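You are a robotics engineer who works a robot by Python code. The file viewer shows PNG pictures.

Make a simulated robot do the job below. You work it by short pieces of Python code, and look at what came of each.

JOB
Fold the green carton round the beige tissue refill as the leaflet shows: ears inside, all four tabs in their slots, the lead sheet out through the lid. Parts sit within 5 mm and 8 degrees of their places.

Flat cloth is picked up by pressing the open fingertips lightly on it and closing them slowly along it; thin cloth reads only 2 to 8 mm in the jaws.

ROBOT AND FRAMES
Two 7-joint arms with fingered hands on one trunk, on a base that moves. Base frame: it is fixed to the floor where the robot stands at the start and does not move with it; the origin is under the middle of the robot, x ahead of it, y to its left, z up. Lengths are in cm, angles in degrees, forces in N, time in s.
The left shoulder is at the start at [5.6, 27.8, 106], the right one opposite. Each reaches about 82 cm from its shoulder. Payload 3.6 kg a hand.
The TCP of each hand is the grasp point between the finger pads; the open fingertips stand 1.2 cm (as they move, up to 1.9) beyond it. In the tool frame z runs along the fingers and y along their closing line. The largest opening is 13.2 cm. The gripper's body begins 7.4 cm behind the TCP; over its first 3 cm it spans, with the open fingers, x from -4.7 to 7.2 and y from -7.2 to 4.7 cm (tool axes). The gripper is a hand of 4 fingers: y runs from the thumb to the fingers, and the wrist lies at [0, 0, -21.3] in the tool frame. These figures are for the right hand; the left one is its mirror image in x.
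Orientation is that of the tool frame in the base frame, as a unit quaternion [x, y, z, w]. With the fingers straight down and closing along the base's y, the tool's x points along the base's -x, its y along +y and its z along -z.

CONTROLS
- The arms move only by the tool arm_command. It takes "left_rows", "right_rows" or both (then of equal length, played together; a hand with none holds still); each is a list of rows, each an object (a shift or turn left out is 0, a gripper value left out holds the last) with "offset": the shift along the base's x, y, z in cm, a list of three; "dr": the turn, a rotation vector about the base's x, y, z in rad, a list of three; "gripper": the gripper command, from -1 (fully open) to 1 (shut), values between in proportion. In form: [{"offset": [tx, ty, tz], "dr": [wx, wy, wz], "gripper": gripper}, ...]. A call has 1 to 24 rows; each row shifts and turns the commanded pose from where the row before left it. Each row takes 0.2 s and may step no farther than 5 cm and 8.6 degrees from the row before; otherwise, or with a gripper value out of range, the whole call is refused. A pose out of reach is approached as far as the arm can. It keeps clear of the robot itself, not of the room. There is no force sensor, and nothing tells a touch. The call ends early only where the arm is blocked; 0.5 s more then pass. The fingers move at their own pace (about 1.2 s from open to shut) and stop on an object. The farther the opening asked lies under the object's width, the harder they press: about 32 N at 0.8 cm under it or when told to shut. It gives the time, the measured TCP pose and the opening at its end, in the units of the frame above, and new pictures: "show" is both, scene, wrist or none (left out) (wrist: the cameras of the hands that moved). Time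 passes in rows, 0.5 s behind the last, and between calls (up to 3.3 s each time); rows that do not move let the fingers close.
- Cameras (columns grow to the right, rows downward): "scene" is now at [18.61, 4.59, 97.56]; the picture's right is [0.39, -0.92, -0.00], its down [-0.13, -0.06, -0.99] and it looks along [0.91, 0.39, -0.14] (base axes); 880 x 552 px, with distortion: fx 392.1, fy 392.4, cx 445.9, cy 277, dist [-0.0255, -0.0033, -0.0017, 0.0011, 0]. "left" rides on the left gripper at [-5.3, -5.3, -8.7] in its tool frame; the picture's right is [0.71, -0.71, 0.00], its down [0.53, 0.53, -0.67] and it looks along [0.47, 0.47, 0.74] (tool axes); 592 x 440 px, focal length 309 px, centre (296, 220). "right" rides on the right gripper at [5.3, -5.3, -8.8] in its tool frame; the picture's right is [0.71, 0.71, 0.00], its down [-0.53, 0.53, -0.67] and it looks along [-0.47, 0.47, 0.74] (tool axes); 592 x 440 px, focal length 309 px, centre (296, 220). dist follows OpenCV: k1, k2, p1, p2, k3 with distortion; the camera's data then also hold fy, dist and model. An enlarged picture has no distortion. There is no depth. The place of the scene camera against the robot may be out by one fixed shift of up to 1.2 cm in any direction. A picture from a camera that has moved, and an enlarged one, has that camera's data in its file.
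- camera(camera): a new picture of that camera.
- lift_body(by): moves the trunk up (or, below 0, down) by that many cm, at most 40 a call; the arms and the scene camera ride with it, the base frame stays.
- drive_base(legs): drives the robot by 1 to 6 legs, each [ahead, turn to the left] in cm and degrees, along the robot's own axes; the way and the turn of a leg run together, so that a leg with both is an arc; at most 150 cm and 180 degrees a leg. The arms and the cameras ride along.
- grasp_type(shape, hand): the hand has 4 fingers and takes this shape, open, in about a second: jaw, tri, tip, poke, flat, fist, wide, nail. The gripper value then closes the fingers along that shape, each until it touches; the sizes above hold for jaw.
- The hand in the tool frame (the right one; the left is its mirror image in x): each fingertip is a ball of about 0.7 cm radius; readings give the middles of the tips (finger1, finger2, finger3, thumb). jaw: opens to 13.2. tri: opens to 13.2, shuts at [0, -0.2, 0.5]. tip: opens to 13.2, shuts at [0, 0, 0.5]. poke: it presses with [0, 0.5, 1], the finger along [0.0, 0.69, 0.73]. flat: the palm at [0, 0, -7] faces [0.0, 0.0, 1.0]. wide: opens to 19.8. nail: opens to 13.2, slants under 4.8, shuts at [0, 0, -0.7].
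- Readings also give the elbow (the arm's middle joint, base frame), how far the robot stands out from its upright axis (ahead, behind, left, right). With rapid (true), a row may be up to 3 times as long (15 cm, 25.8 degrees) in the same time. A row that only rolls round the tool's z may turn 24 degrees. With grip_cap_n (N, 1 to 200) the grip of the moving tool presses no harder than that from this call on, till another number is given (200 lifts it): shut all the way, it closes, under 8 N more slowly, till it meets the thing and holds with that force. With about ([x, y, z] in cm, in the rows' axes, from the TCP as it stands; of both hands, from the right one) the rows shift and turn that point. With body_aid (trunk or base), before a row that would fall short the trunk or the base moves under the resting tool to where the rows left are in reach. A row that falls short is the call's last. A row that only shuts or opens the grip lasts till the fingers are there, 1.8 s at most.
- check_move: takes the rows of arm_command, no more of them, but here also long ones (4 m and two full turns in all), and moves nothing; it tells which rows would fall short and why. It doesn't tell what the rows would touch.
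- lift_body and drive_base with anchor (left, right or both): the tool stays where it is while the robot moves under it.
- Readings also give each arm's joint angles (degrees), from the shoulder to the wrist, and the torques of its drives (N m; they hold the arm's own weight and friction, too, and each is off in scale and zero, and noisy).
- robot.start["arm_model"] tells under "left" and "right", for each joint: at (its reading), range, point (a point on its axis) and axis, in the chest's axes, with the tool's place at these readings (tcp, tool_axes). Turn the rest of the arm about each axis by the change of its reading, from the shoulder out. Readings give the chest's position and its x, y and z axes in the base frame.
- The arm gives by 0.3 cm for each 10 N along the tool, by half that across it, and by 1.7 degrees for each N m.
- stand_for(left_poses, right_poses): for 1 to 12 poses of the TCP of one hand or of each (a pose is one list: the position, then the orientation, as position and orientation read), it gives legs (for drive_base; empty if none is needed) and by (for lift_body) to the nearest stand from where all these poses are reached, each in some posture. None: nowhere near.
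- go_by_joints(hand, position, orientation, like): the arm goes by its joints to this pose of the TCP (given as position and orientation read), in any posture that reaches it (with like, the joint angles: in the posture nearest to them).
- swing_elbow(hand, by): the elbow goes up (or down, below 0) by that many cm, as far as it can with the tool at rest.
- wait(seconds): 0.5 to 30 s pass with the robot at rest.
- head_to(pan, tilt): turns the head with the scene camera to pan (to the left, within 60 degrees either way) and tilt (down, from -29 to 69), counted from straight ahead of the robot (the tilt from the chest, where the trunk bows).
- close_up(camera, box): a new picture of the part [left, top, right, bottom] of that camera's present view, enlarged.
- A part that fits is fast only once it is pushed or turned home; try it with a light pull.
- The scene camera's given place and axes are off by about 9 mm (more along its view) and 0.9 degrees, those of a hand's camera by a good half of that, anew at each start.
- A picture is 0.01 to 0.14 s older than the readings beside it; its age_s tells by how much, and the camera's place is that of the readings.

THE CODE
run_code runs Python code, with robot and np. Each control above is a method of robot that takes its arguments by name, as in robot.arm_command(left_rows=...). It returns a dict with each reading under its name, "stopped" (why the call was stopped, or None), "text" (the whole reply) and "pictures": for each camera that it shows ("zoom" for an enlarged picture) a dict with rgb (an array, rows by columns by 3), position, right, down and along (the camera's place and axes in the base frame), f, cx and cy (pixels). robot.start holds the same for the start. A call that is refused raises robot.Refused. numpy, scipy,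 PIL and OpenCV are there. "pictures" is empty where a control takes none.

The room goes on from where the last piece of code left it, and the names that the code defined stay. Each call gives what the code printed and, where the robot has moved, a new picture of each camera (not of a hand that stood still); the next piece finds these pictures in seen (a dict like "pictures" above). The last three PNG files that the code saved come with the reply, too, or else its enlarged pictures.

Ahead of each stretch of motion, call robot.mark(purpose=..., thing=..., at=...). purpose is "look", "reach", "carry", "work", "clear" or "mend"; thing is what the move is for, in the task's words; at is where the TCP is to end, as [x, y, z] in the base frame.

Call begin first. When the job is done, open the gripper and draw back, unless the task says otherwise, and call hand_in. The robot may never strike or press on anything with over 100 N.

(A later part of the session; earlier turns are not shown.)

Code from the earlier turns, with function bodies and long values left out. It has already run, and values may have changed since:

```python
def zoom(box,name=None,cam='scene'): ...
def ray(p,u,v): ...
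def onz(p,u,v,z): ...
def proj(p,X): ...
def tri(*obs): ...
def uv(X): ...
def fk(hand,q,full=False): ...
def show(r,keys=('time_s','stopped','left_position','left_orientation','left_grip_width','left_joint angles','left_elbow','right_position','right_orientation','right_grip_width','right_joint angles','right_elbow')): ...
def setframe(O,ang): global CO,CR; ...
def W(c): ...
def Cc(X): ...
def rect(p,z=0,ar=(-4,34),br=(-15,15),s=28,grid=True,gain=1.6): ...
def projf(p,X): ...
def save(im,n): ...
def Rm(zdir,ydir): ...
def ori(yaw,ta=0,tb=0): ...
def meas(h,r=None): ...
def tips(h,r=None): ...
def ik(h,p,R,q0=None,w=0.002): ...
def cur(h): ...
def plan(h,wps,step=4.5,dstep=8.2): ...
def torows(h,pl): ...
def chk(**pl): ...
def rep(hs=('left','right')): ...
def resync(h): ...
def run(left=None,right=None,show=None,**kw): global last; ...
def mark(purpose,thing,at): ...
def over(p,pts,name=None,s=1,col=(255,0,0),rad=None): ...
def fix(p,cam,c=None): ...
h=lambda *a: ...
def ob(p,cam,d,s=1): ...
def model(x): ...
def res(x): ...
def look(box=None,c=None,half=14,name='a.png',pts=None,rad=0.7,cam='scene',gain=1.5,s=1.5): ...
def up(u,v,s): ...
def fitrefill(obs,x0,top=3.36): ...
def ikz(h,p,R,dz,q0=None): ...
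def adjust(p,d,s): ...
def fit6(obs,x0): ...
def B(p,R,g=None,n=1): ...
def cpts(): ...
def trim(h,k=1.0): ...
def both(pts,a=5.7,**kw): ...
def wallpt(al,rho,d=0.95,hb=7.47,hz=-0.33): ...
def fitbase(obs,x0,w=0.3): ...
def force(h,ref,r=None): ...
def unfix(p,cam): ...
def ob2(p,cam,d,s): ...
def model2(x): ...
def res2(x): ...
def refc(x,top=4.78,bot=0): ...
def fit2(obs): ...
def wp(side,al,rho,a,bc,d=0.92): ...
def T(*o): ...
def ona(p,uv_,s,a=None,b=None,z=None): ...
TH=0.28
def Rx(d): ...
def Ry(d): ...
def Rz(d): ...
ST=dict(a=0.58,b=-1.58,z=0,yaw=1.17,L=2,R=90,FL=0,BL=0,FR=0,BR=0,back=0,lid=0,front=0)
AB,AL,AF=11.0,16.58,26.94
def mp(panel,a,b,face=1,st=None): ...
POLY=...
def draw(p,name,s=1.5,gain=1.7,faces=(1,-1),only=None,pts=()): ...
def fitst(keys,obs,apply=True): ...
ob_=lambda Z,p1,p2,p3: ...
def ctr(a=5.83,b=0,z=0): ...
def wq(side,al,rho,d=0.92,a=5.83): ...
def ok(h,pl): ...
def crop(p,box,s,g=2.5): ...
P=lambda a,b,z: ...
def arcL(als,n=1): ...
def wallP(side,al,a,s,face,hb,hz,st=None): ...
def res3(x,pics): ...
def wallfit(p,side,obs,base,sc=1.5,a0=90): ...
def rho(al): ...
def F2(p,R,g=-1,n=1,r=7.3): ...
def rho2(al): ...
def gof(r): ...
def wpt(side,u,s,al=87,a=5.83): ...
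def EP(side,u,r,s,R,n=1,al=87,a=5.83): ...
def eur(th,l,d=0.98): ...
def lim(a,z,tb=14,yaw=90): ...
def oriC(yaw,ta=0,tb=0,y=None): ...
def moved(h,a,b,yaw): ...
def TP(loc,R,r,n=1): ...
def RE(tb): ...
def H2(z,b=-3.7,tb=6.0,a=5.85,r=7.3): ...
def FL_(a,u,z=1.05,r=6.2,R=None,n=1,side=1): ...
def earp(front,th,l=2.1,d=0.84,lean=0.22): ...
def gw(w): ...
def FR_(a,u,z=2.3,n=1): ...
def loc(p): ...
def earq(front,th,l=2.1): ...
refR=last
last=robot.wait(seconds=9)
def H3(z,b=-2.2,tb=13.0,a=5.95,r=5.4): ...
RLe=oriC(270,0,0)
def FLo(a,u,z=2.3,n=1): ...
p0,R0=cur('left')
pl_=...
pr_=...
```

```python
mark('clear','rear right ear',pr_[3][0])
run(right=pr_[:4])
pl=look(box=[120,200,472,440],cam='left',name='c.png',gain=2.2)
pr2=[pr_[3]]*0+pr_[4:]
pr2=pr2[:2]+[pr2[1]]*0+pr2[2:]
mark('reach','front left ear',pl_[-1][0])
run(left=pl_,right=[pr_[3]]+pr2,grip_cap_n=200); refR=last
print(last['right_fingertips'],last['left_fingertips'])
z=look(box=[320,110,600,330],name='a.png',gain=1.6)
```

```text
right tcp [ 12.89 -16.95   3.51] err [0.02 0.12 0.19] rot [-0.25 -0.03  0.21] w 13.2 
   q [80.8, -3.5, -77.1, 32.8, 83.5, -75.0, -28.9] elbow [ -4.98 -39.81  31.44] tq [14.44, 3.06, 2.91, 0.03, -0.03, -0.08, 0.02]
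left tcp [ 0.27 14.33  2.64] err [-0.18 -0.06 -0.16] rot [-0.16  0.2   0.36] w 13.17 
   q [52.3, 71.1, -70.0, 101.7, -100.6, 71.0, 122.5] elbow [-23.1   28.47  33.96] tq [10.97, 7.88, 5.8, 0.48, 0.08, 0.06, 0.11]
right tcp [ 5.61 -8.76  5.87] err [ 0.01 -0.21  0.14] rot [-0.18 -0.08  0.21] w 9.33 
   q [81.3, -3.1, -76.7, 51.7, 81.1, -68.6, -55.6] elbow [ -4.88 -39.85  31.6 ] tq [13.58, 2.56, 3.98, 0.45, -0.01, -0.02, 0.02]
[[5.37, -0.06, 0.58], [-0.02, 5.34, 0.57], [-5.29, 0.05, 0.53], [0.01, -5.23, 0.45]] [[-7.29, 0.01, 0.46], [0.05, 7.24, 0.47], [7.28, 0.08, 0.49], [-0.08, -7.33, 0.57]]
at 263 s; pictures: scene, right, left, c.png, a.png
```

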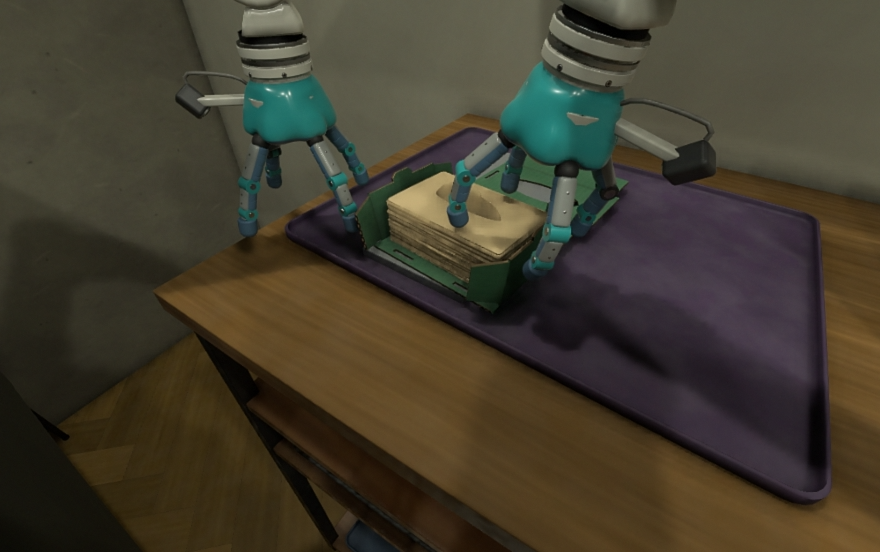

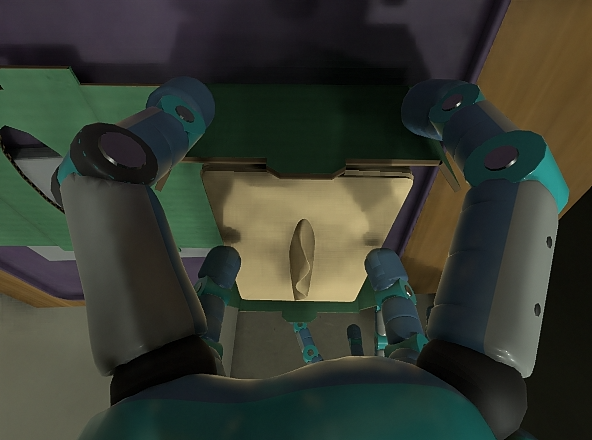

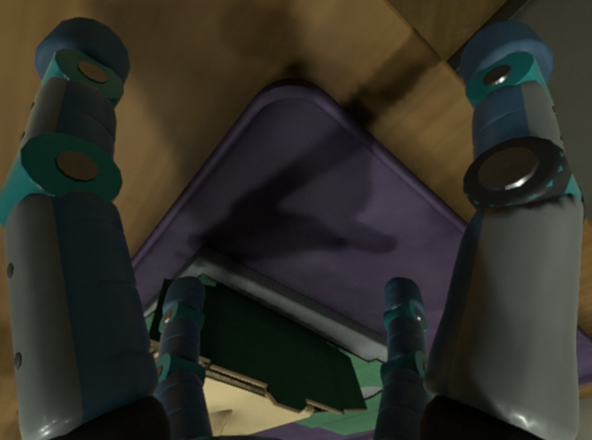

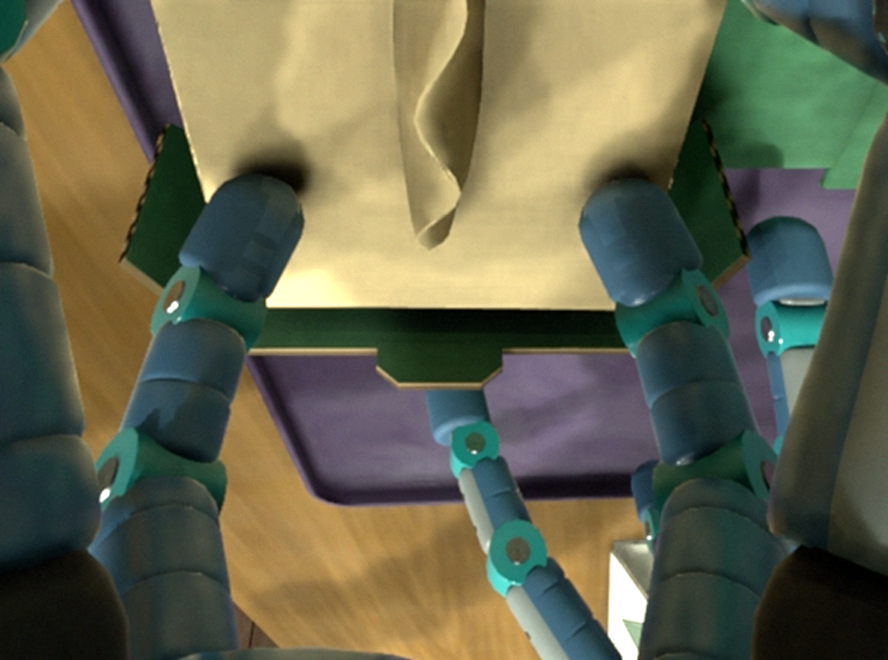

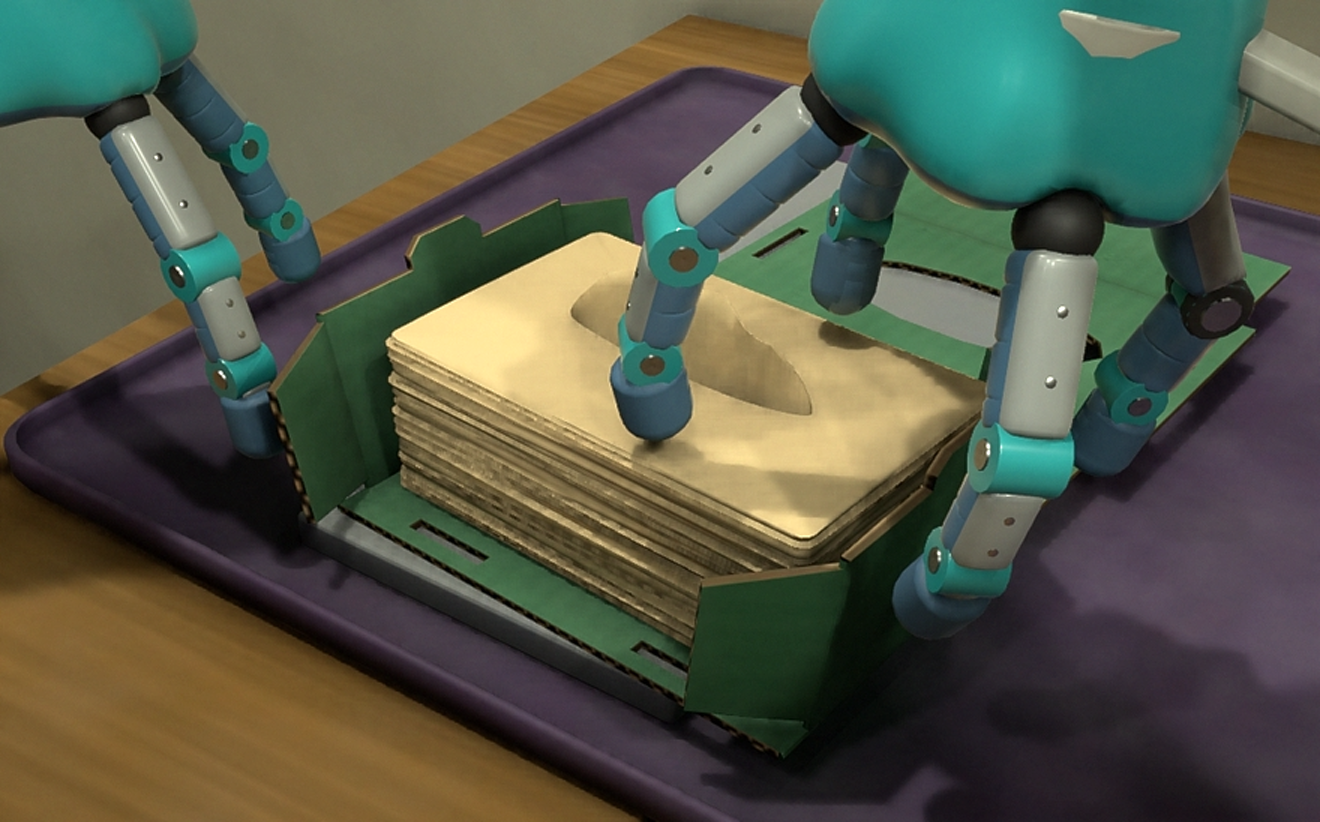

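```python
run(right=plan('right',[H3(5.3),H3(4.45)]))
print(force('right',refR),tips('right')[1:3])
da=0.15
pts=[(-1.1,-0.7)]+[earq(1,th) for th in (5,17,29,41,53,65)]+[(-0.2,2.0),(0.2,2.0),(0.55,1.95)]
pl_=plan('left',[FLo(a+da,u) for a,u in pts]); print(ok('left',pl_))
mark('work','front left ear',pl_[-1][0]); refL=last
run(left=pl_)
print(force('left',refL),loc(tips('left')[1]))
z=look(box=[320,130,520,300],name='a.png',gain=1.6)
```

```text
right tcp [ 5.48 -8.54  5.06] err [-0.12  0.01  0.98] rot [ 1.   -0.41  0.31] w 9.2 
   q [80.0, -3.1, -76.7, 51.6, 80.3, -66.8, -56.2] elbow [ -4.82 -40.2   31.18] tq [6.85, 0.83, -0.44, -0.42, -0.27, -0.55, 0.01]
[-0.72 -1.77 17.43] [[ 2.   -4.4   5.47]
 [ 9.61 -5.04  5.54]]
OK
left tcp [ 1.6  10.78  2.66] err [-0.36 -0.03 -0.14] rot [-0.02  0.11 -0.11] w 13.2 
   q [54.4, 65.7, -70.3, 100.9, -102.4, 73.6, 126.7] elbow [-20.74  26.71  32.65] tq [13.34, 6.83, 7.29, 0.69, -0.12, -0.63, 0.36]
[-2.91  1.5  -1.98] [0.34 5.37 2.21]
at 266 s; pictures: scene, right, left, a.png
```

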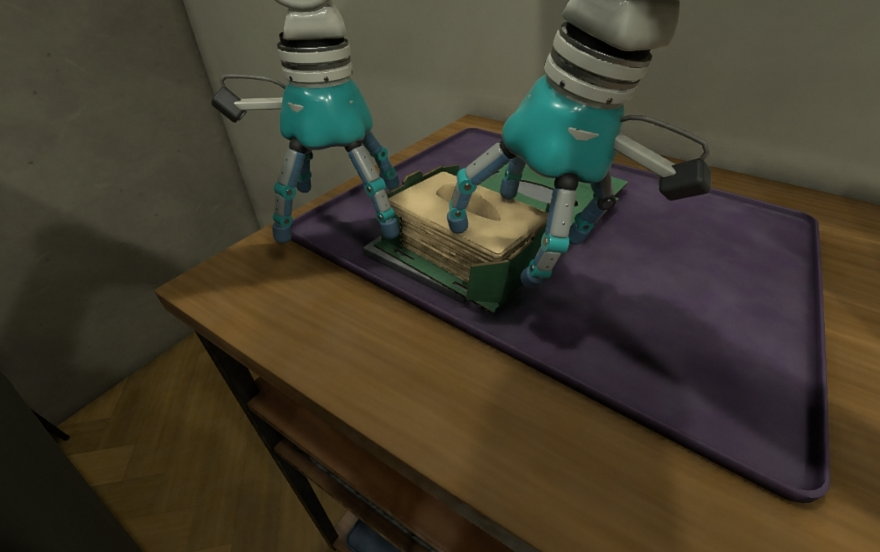

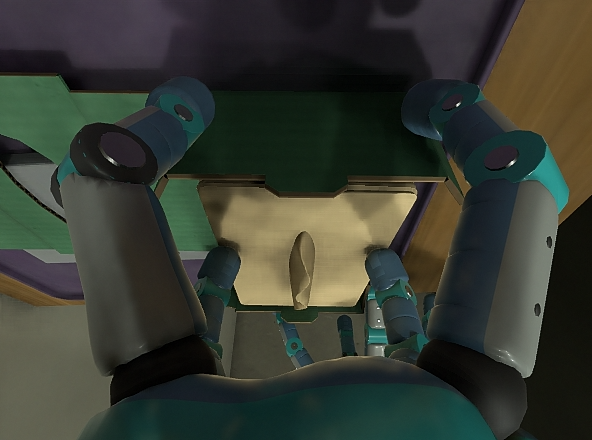

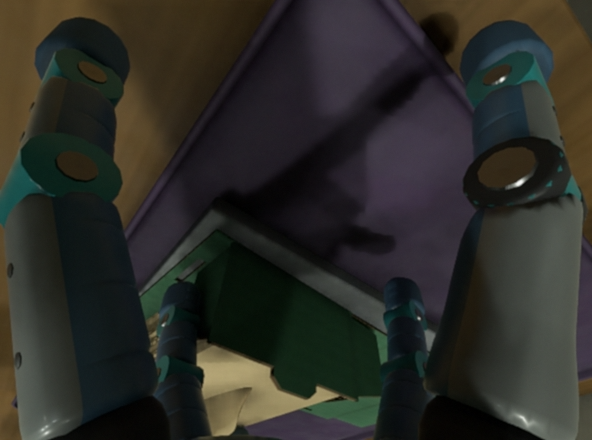

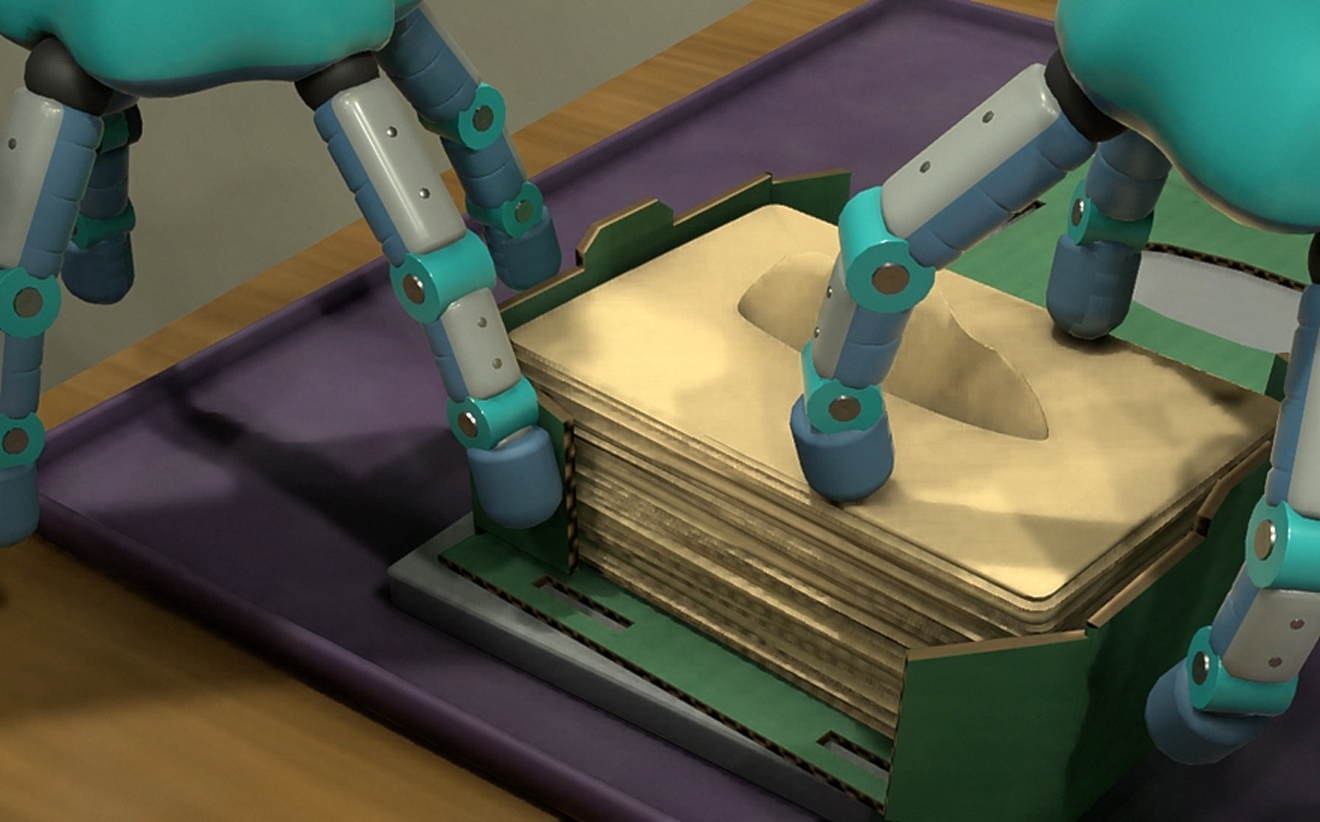

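```python
run(left=plan('left',[FLo(1.0,1.95)]))
last=robot.wait(seconds=8)
pts=[(0.2,2.0),(-0.7,1.9),(-1.5,1.3),(-1.9,0.0),(-1.2,-1.6),(1.5,-2.3),(5.8,-2.3),(10.0,-2.3),(12.4,-2.0),(12.95,-1.5)]
pl_=plan('left',[FLo(a,u) for a,u in pts]); print(ok('left',pl_))
mark('reach','rear left ear',pl_[-1][0])
run(left=pl_); refL=last
print(loc(tips('left')[1]))
z=look(box=[320,130,520,300],name='a.png',gain=1.6)
```

```text
left tcp [ 1.96 10.65  2.82] err [-0.3  -0.13  0.02] rot [-0.02  0.11 -0.48] w 13.19 
   q [54.6, 65.3, -70.2, 100.3, -102.2, 73.7, 126.2] elbow [-20.49  26.86  32.62] tq [13.69, 7.38, 7.66, 0.02, -0.43, -0.91, 0.42]
OK
left tcp [14.19 13.3   2.72] err [-0.26  0.08 -0.08] rot [0.   0.   0.25] w 13.21 
   q [63.3, 47.3, -68.9, 59.9, -97.5, 76.6, 104.0] elbow [-13.17  19.36  31.38] tq [15.78, 6.59, 5.11, 0.4, 0.08, 0.09, 0.09]
[12.67  9.13  2.14]
at 277 s; pictures: scene, left, a.png
```

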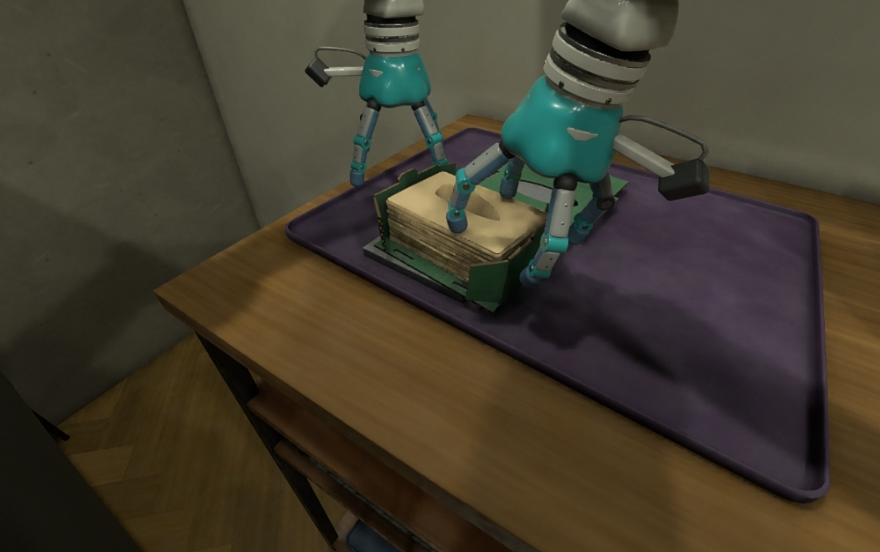

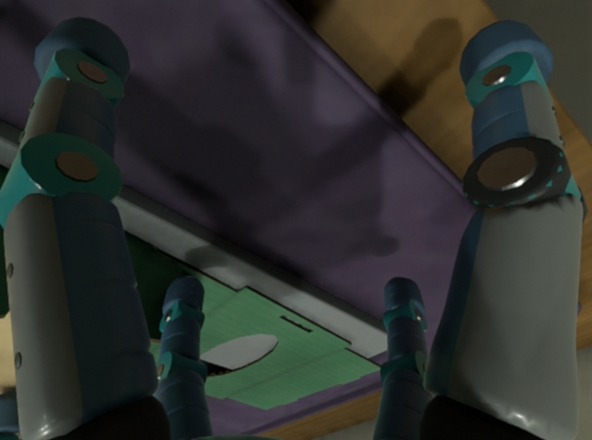

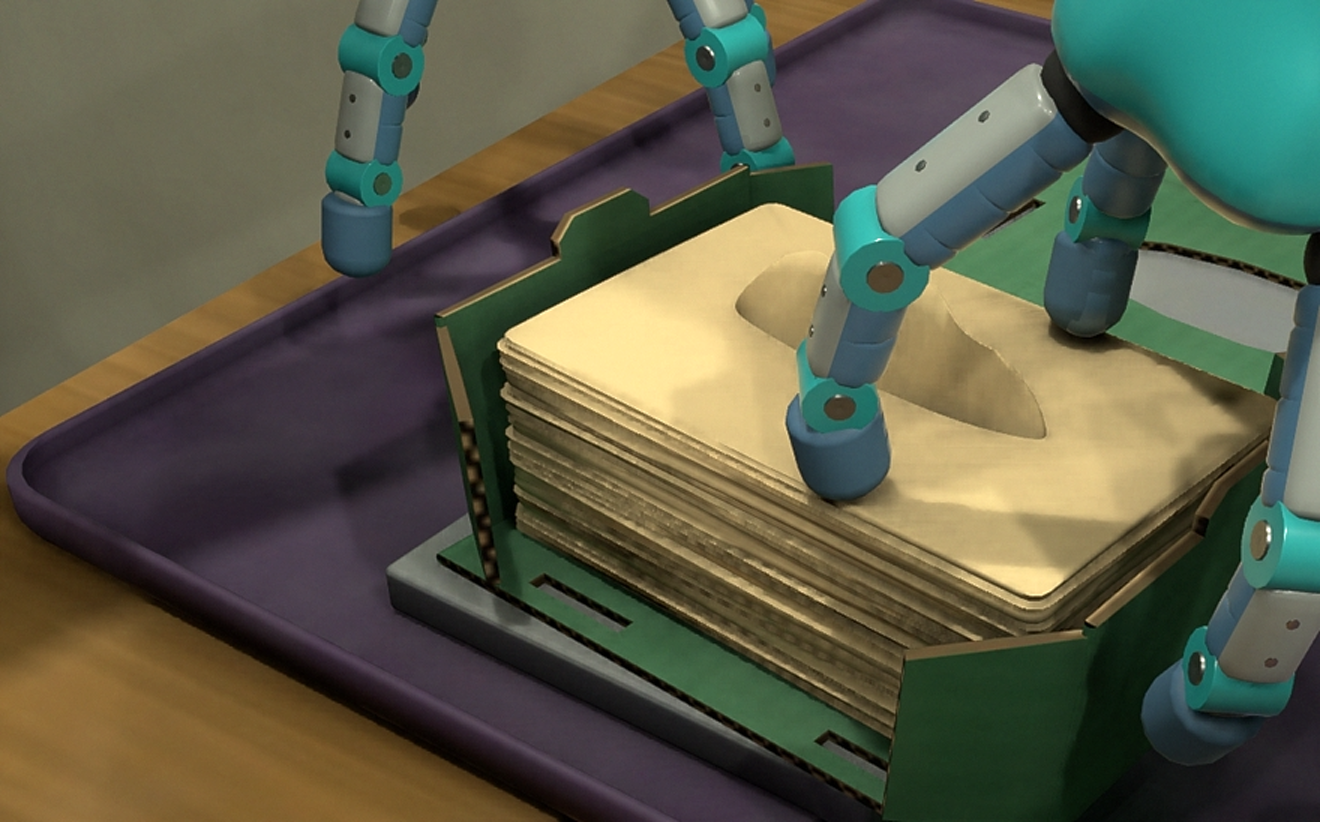

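```python
obs=[(z,('base',0.9,5.3,1),(545,574),1.5),(z,('base',0.9,2.65,1),(636,621),1.5),(z,('base',0.9,-2.65,1),(827,730),1.5),(z,('base',0,7.6,1),(438,553),1.5),(z,('L',0.96,12.95,1),(445,319),1.5),(z,('L',4.45,12.95,1),(562,255),1.5),(z,('L',10.69,12.95,1),(748,167),1.5),(z,('FL',-1.9,12.06,1),(474,421),1.5),(z,('FL',-1.9,8.19,1),(500,586),1.5),(z,('BL',13.6,12.06,1),(832,165),1.5),(z,('FR',-1.9,-12.06,-1),(906,660),1.5),(z,('R',0.96,-12.95,1),(1086,622),1.5),(z,('R',4.45,-12.95,-1),(1208,535),1.5)]
ST.update(FL=52,L=85,BR=53)
fitst(['a','b','yaw','L','FL','BL','R','FR'],obs)
da=0.25
pts=[(12.8,-0.7)]+[earq(0,th) for th in (0,10,20,30,42,54,66)]+[(11.75,1.95),(11.3,1.9),(10.8,1.85)]
pl_=plan('left',[FLo(a+da,u) for a,u in pts]); print(ok('left',pl_))
mark('work','rear left ear',pl_[-1][0])
run(left=pl_)
print(force('left',refL),loc(tips('left')[1]))
pr0=look(box=[150,150,450,372],cam='right',name='c.png',gain=2.2)
```

```text
res [-0.5 -0.5 -2.   0.3  1.2 -1.4  2.3 -0.8 -2.   1.5  0.3  4.2  1.5  0.6
 -0.3 -0.3 -0.3 -2.4 -0.1  0.3  4.  -0.4 -2.  -0.1 -1.9  1.2]
{'a': 0.24, 'b': -2.06, 'yaw': -4.52, 'L': 86.59, 'FL': 57.01, 'BL': 2.14, 'R': 85.5, 'FR': 51.77}
OK
left tcp [12.39  9.87  2.89] err [ 0.07 -0.21  0.09] rot [-0.11 -0.02  0.72] w 13.21 
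   q [62.3, 49.2, -69.5, 70.5, -99.2, 76.7, 113.4] elbow [-13.7   20.48  31.09] tq [12.28, 6.83, 4.32, 0.83, 0.25, 1.32, -0.28]
[ 5.58 -1.48  0.29] [11.17  5.13  2.57]
at 280 s; pictures: scene, left, c.png
```

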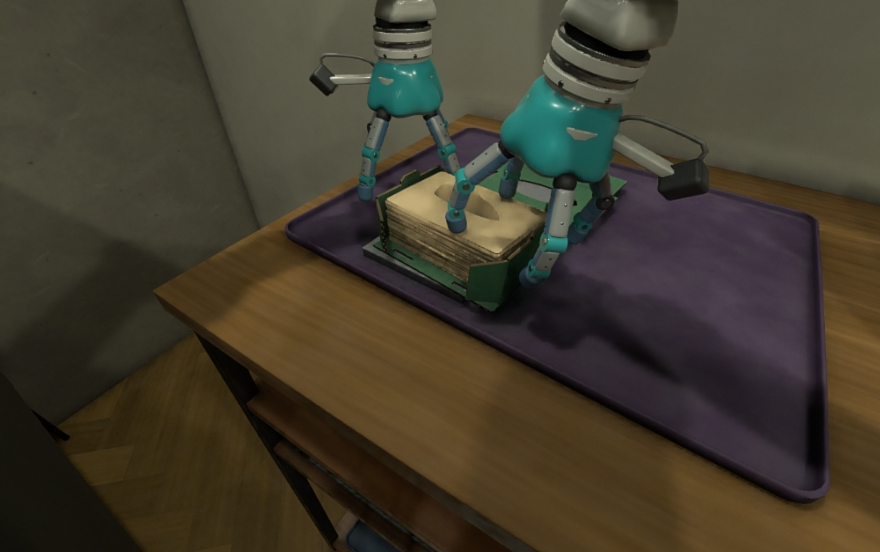

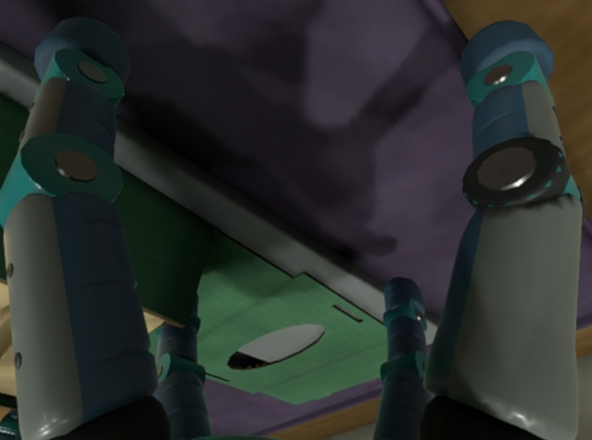

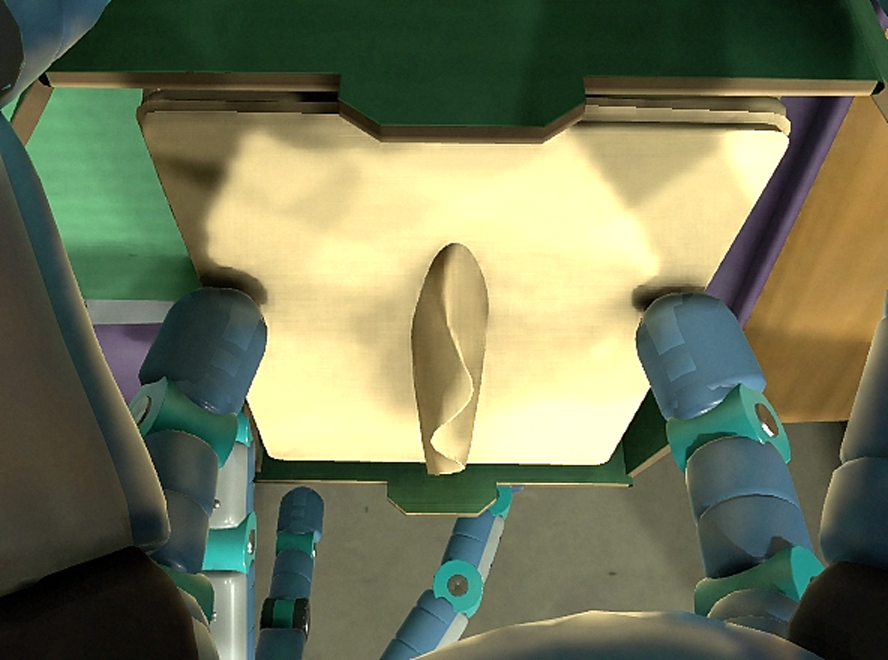

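```python
last=robot.wait(seconds=8)
pl_=plan('left',[FLo(11.7,2.1),FLo(12.5,1.9),FLo(13.3,1.5),FLo(14.0,0.6,2.6),FLo(14.6,-1.5,3.2),FLo(15.0,-4.5,3.6)])
mark('clear','rear left ear',pl_[-1][0])
run(left=pl_)
z=look(box=[330,110,650,330],name='a.png',gain=1.6)
pl=look(box=[100,150,492,440],cam='left',name='c.png',gain=2.0)
STold=dict(ST)
for tb in (13,14,15,16,17):
    ST.update(a=0.3,b=-1.15,yaw=-0.3); w=H3(4.45,tb=tb); ST.update(STold)
    print(tb,ok('right',plan('right',[w]))[:90])
```

```text
left tcp [16.47 16.16  4.12] err [-0.29  0.07  0.02] rot [-0.13  0.09  0.11] w 13.2 
   q [66.1, 43.9, -68.1, 46.4, -95.6, 78.0, 94.0] elbow [-11.67  17.63  31.79] tq [16.05, 6.87, 4.49, 0.68, -0.05, -0.03, 0.15]
13 right hand would fall short: row 1 (row 1: the arm would meet the robot's body; short by 0
14 right hand would fall short: row 1 (row 1: the arm would meet the robot's body; short by 0
15 right hand would fall short: row 1 (row 1: the arm would meet the robot's body; short by 0
16 OK
17 OK
at 290 s; pictures: scene, left, a.png, c.png
```

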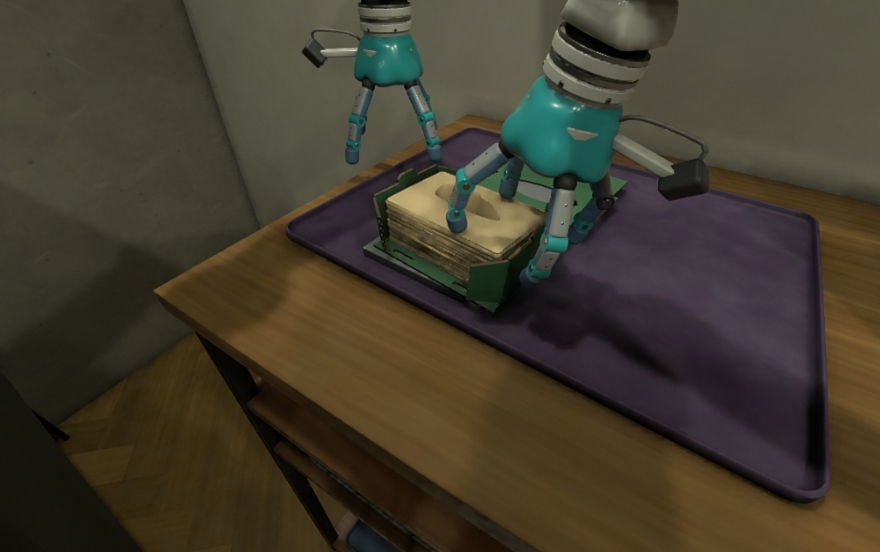

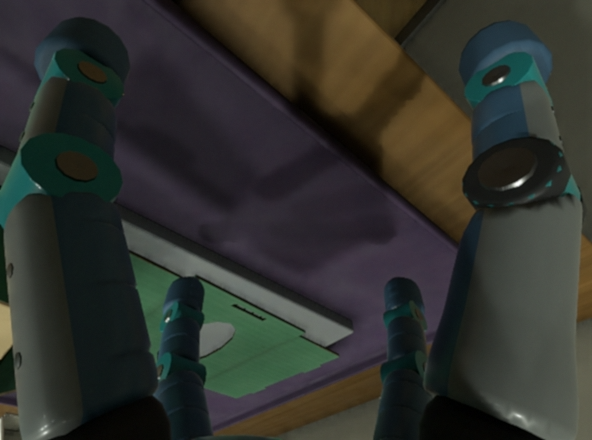

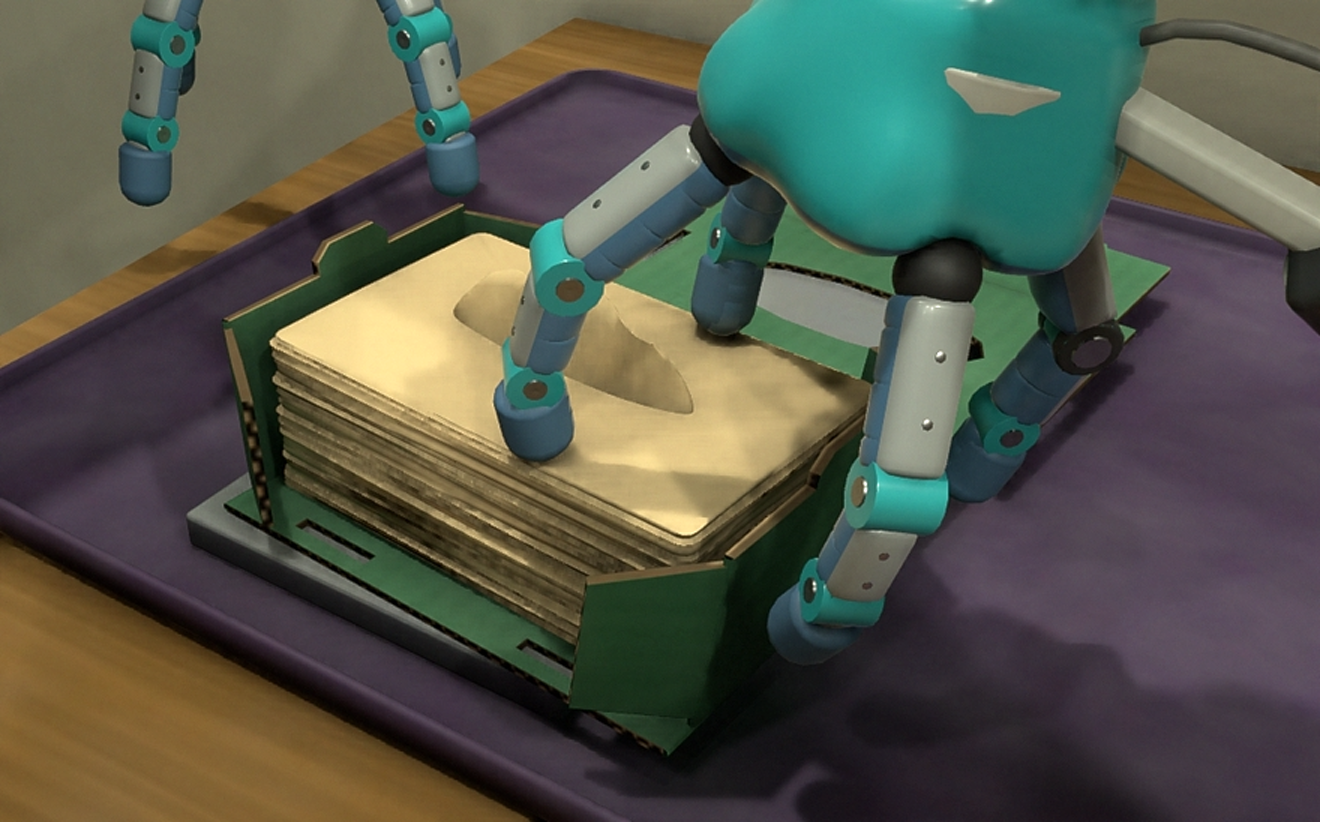

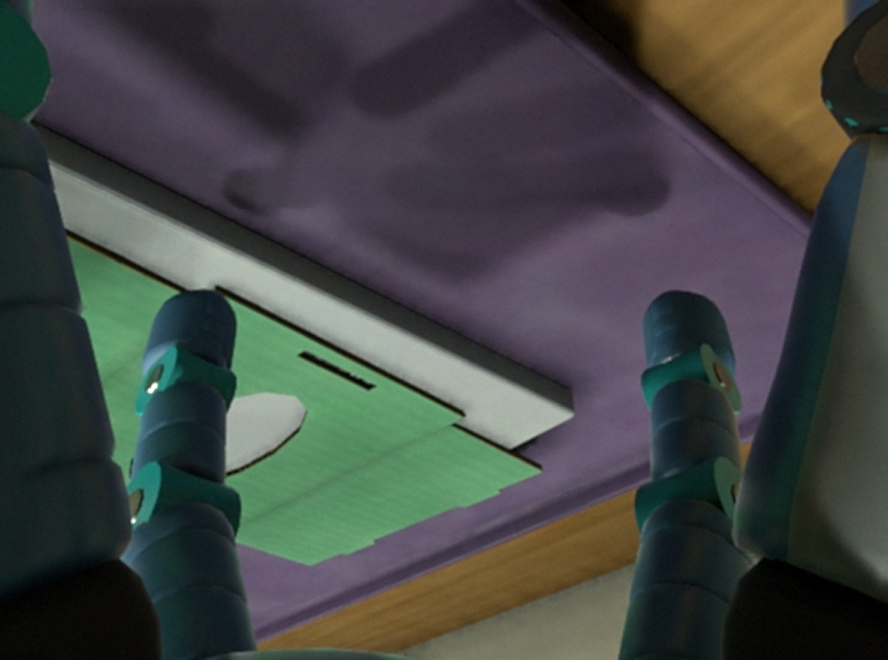

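```python
for nm,uv,zz in [('padtop',(60,160),-0.28),('padtop',(300,275),-0.28),('padcorner',(574,410),-0.28),('padbot',(300,247),-1.4),('padbot',(571,389),-1.4),('lidc1',(216,290),0),('lidc2',(465,417),0),('rim',(600,45),-0.75),('rim',(800,215),-0.75)]:
    print(nm,np.round(ona(pl,uv,1.5,z=zz),2))
print(mp('lid',16.46,8.32),mp('lid',26.96,8.32))
```

```text
padtop [11.85  6.8  -0.28]
padtop [18.87  6.87 -0.28]
padcorner [30.67  6.81 -0.28]
padbot [18.75  6.72 -1.4 ]
padbot [31.05  6.51 -1.4 ]
lidc1 [17.22  4.99  0.  ]
lidc2 [27.66  4.21  0.  ]
rim [19.84 17.67 -0.75]
rim [28.2  17.6  -0.75]
[17.31  4.93  0.  ] [27.77  4.11  0.  ]
at 290 s; pictures: none, as the robot has not moved
```

```python
STold=dict(ST)
ST.update(a=0.03,b=-1.25,yaw=1.2); w=H3(4.9,tb=16); ST.update(STold)
pr_=plan('right',[H3(4.9),(w[0],w[1],None,7)])
print(ok('right',pr_))
mark('carry','green carton',w[0])
run(right=pr_)
print(force('right',refR))
z=look(box=[330,110,650,330],name='a.png',gain=1.6)
pl=look(box=[100,150,492,440],cam='left',name='c.png',gain=2.0)
```

```text
OK
right tcp [ 6.17 -7.34  4.83] err [ 0.07 -0.21  0.5 ] rot [ 0.66  0.07 -0.2 ] w 9.26 
   q [80.8, -5.2, -76.9, 45.5, 85.0, -64.2, -66.6] elbow [ -5.52 -39.2   31.34] tq [10.03, 0.2, 1.44, -0.14, -0.04, -0.19, -0.03]
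[ 0.06 -2.41 10.84]
at 292 s; pictures: scene, right, a.png, c.png
```

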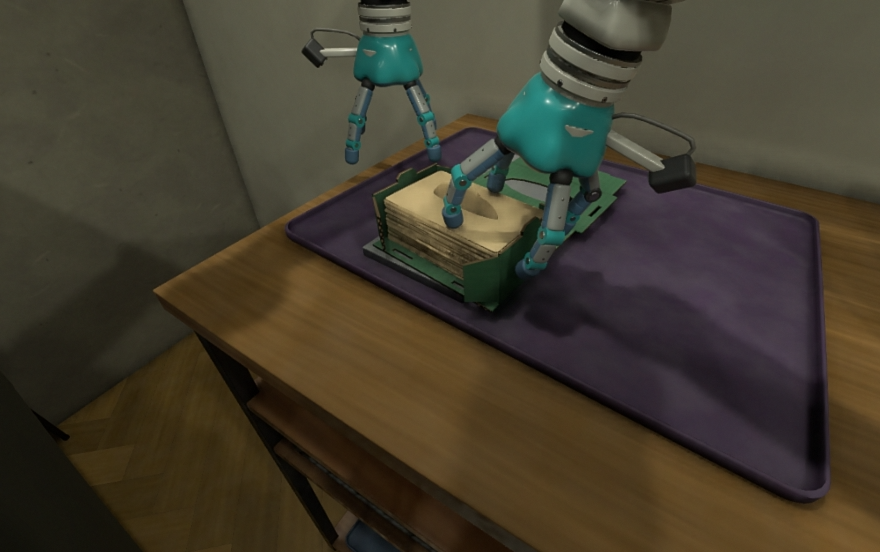

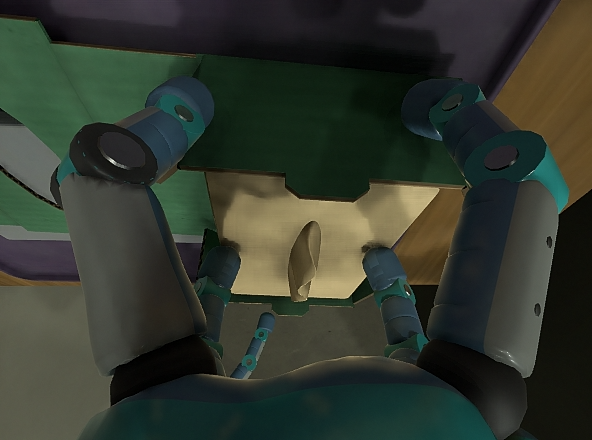

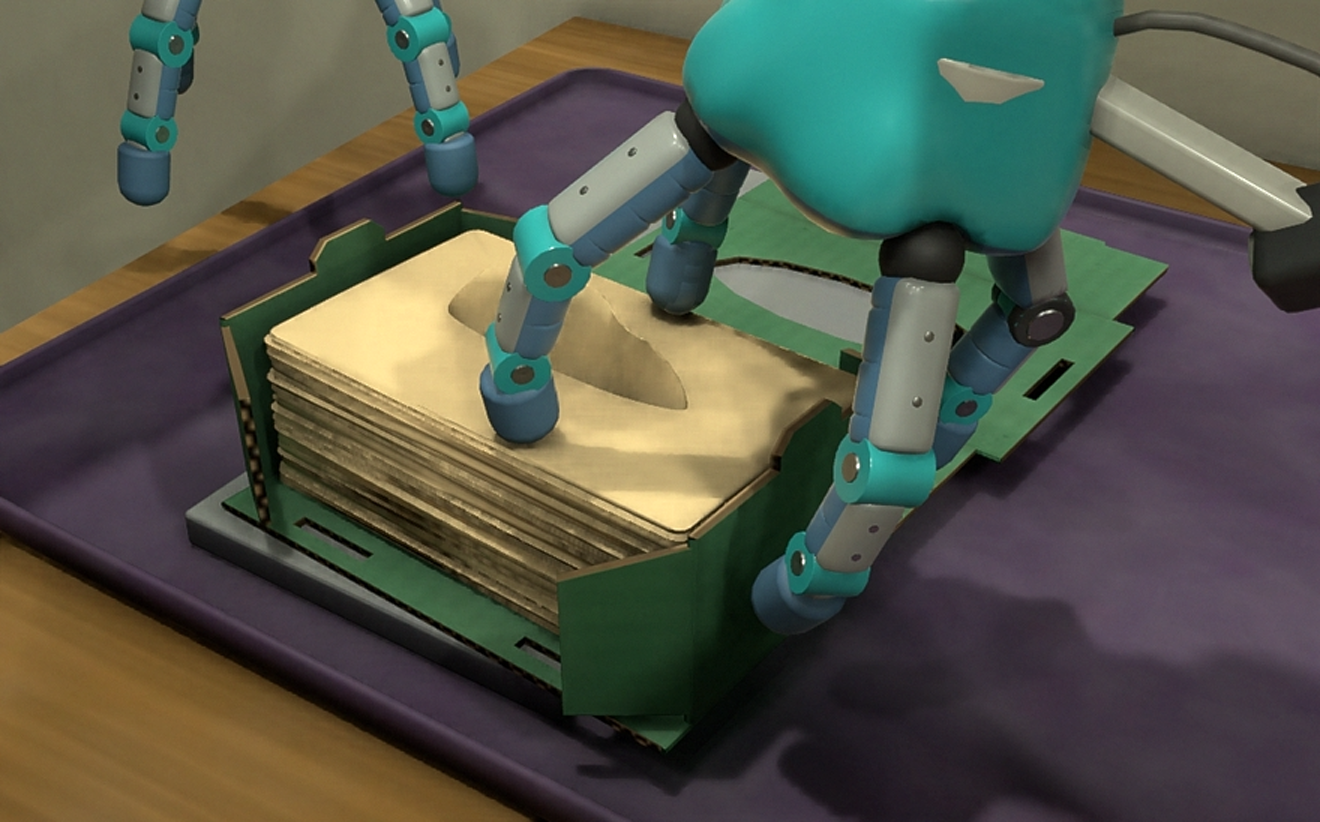

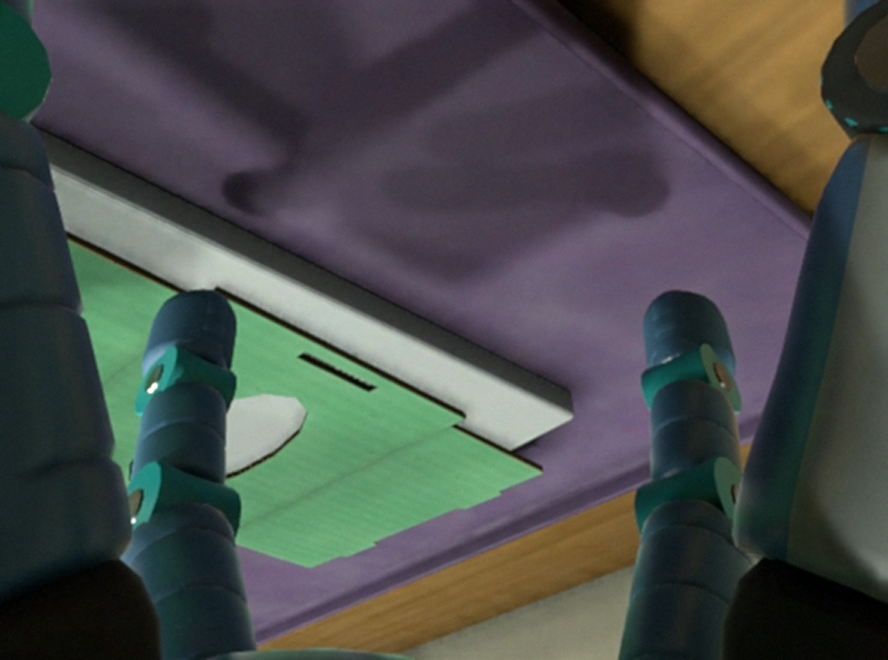

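```python
z1=look(box=[330,110,650,330],name='a.png')
pl=robot.camera(camera='left')['pictures']['left']; save(np.clip(pl['rgb']*1.3,0,255).astype(np.uint8),'b.png')
pr=robot.camera(camera='right')['pictures']['right']; save(np.clip(pr['rgb']*1.3,0,255).astype(np.uint8),'c.png')
rep(); print(tips('right')); print(tips('left'))
```

```text
left tcp [16.47 16.2   4.08] err [-0.29  0.1  -0.02] rot [-0.02  0.11  0.11] w 13.2 
   q [66.0, 44.1, -68.2, 46.8, -95.7, 77.9, 94.3] elbow [-11.7   17.93  31.71] tq [16.41, 7.19, 4.78, 0.25, 0.0, 0.1, 0.11]
right tcp [ 6.17 -7.34  4.83] err [ 0.07 -0.21  0.5 ] rot [ 0.66  0.07 -0.2 ] w 9.26 
   q [80.8, -5.2, -76.9, 45.5, 85.0, -64.2, -66.6] elbow [ -5.52 -39.2   31.34] tq [10.03, 0.2, 1.44, -0.14, -0.04, -0.19, -0.03]
[[  2.48 -10.92   3.18]
 [  2.46  -3.77   5.37]
 [  9.89  -3.37   5.35]
 [ 10.12 -10.78   3.29]]
[[ 9.2  16.78  3.63]
 [15.93  8.83  3.52]
 [23.71 15.52  3.58]
 [17.04 23.38  3.53]]
at 292 s; pictures: a.png, b.png, c.png
```

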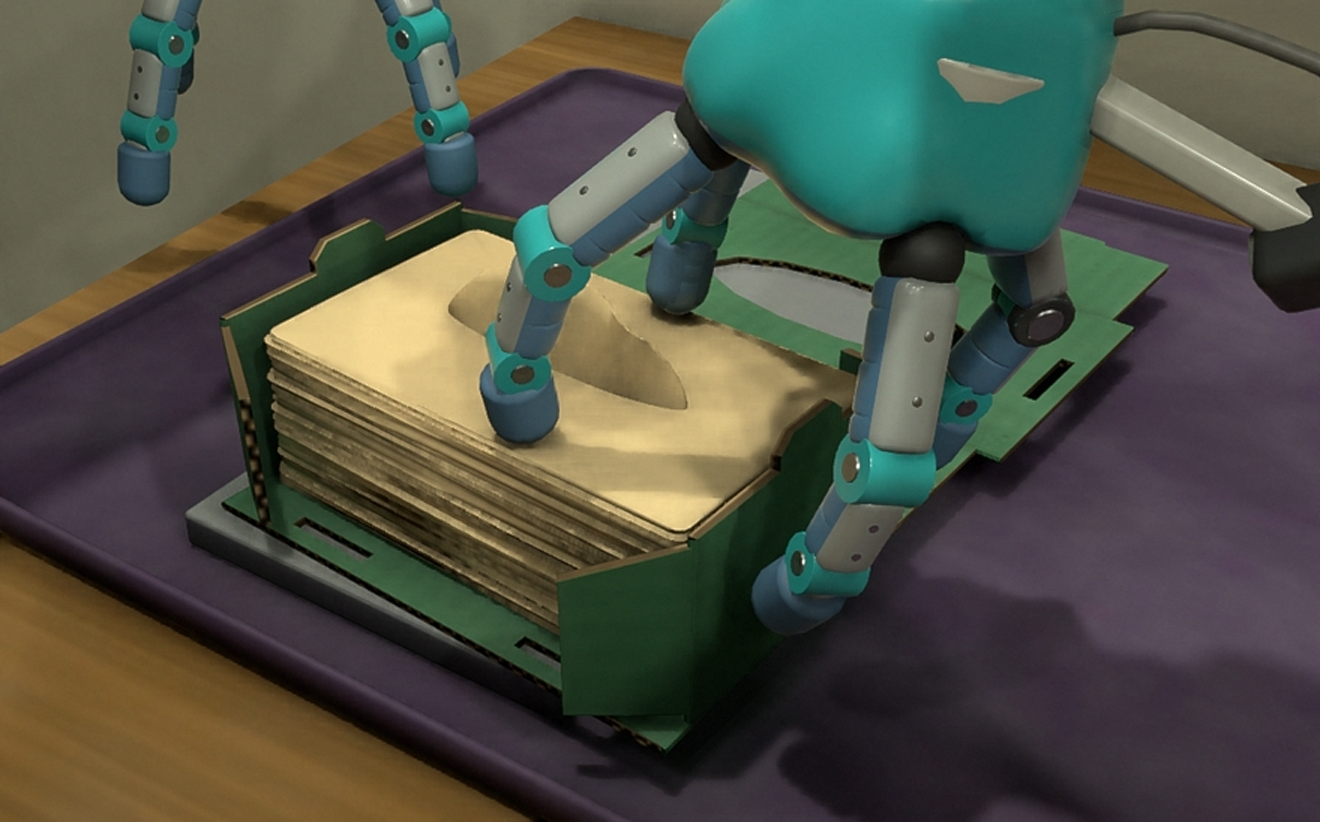

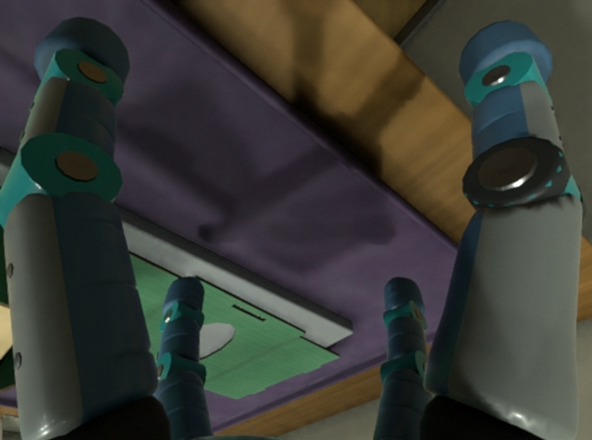

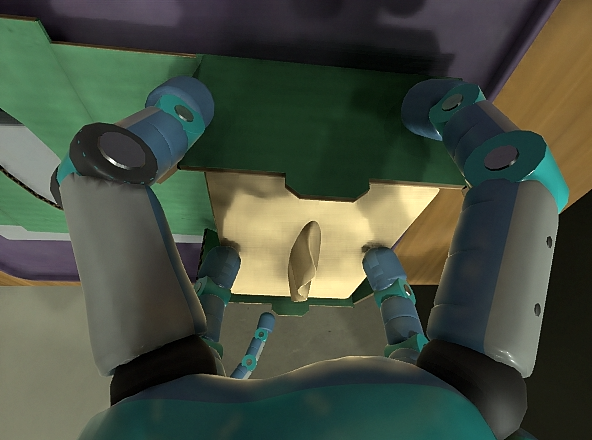

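```python
z0=look(box=[300,60,880,440],name='a.png',gain=1.4)
for n,poly in POLY: print(n,np.round(poly,2).tolist())
print(AB,AL,AF,TH)
print(last.keys())
```

```text
base [[0.0, 7.6], [0.0, -7.6], [11.0, -7.6], [11.0, 7.6]]
back [[11.0, 7.6], [11.0, -7.6], [16.58, -7.6], [16.58, 7.6]]
lid [[16.46, 8.32], [16.46, -8.32], [26.96, -8.32], [26.96, 8.32]]
front [[26.94, 7.6], [26.94, -7.6], [32.35, -7.6], [32.35, -5.15], [32.65, -5.05], [32.65, -2.9], [32.35, -2.8], [32.35, 2.8], [32.65, 2.9], [32.65, 5.05], [32.35, 5.15], [32.35, 7.6]]
L [[0.96, 7.6], [0.96, 12.9], [4.45, 12.9], [4.45, 13.35], [4.85, 13.7], [6.8, 13.7], [7.2, 13.35], [7.2, 12.9], [10.69, 12.9], [10.69, 7.6]]
FL [[0.96, 8.05], [-1.9, 8.19], [-1.9, 12.06], [0.96, 12.6]]
BL [[10.69, 8.05], [13.6, 8.19], [13.6, 12.06], [10.69, 12.6]]
base [[0.52, 2.65], [0.9, 2.65], [0.9, 5.3], [0.52, 5.3]]
lid [[20.3, 7.39], [23.35, 7.39], [23.35, 7.8], [20.3, 7.8]]
R [[0.96, -7.6], [0.96, -12.9], [4.45, -12.9], [4.45, -13.35], [4.85, -13.7], [6.8, -13.7], [7.2, -13.35], [7.2, -12.9], [10.69, -12.9], [10.69, -7.6]]
FR [[0.96, -8.05], [-1.9, -8.19], [-1.9, -12.06], [0.96, -12.6]]
BR [[10.69, -8.05], [13.6, -8.19], [13.6, -12.06], [10.69, -12.6]]
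base [[0.52, -2.65], [0.9, -2.65], [0.9, -5.3], [0.52, -5.3]]
lid [[20.3, -7.39], [23.35, -7.39], [23.35, -7.8], [20.3, -7.8]]
11.0 16.58 26.94 0.28
dict_keys(['stopped', 'text', 'time_s', 'left_position', 'left_orientation', 'left_grip_width', 'left_shape', 'left_fingertips', 'left_joint angles', 'left_joint torques', 'left_elbow', 'right_position', 'right_orientation', 'right_grip_width', 'right_shape', 'right_fingertips', 'right_joint angles', 'right_joint torques', 'right_elbow', "right joints allow a turn about the tool's z of", 'trunk travel left (down, up)', 'robot x, y, heading', 'stands out', 'chest position', 'chest axes', 'head pan, tilt', 'pictures'])
at 292 s; pictures: a.png
```

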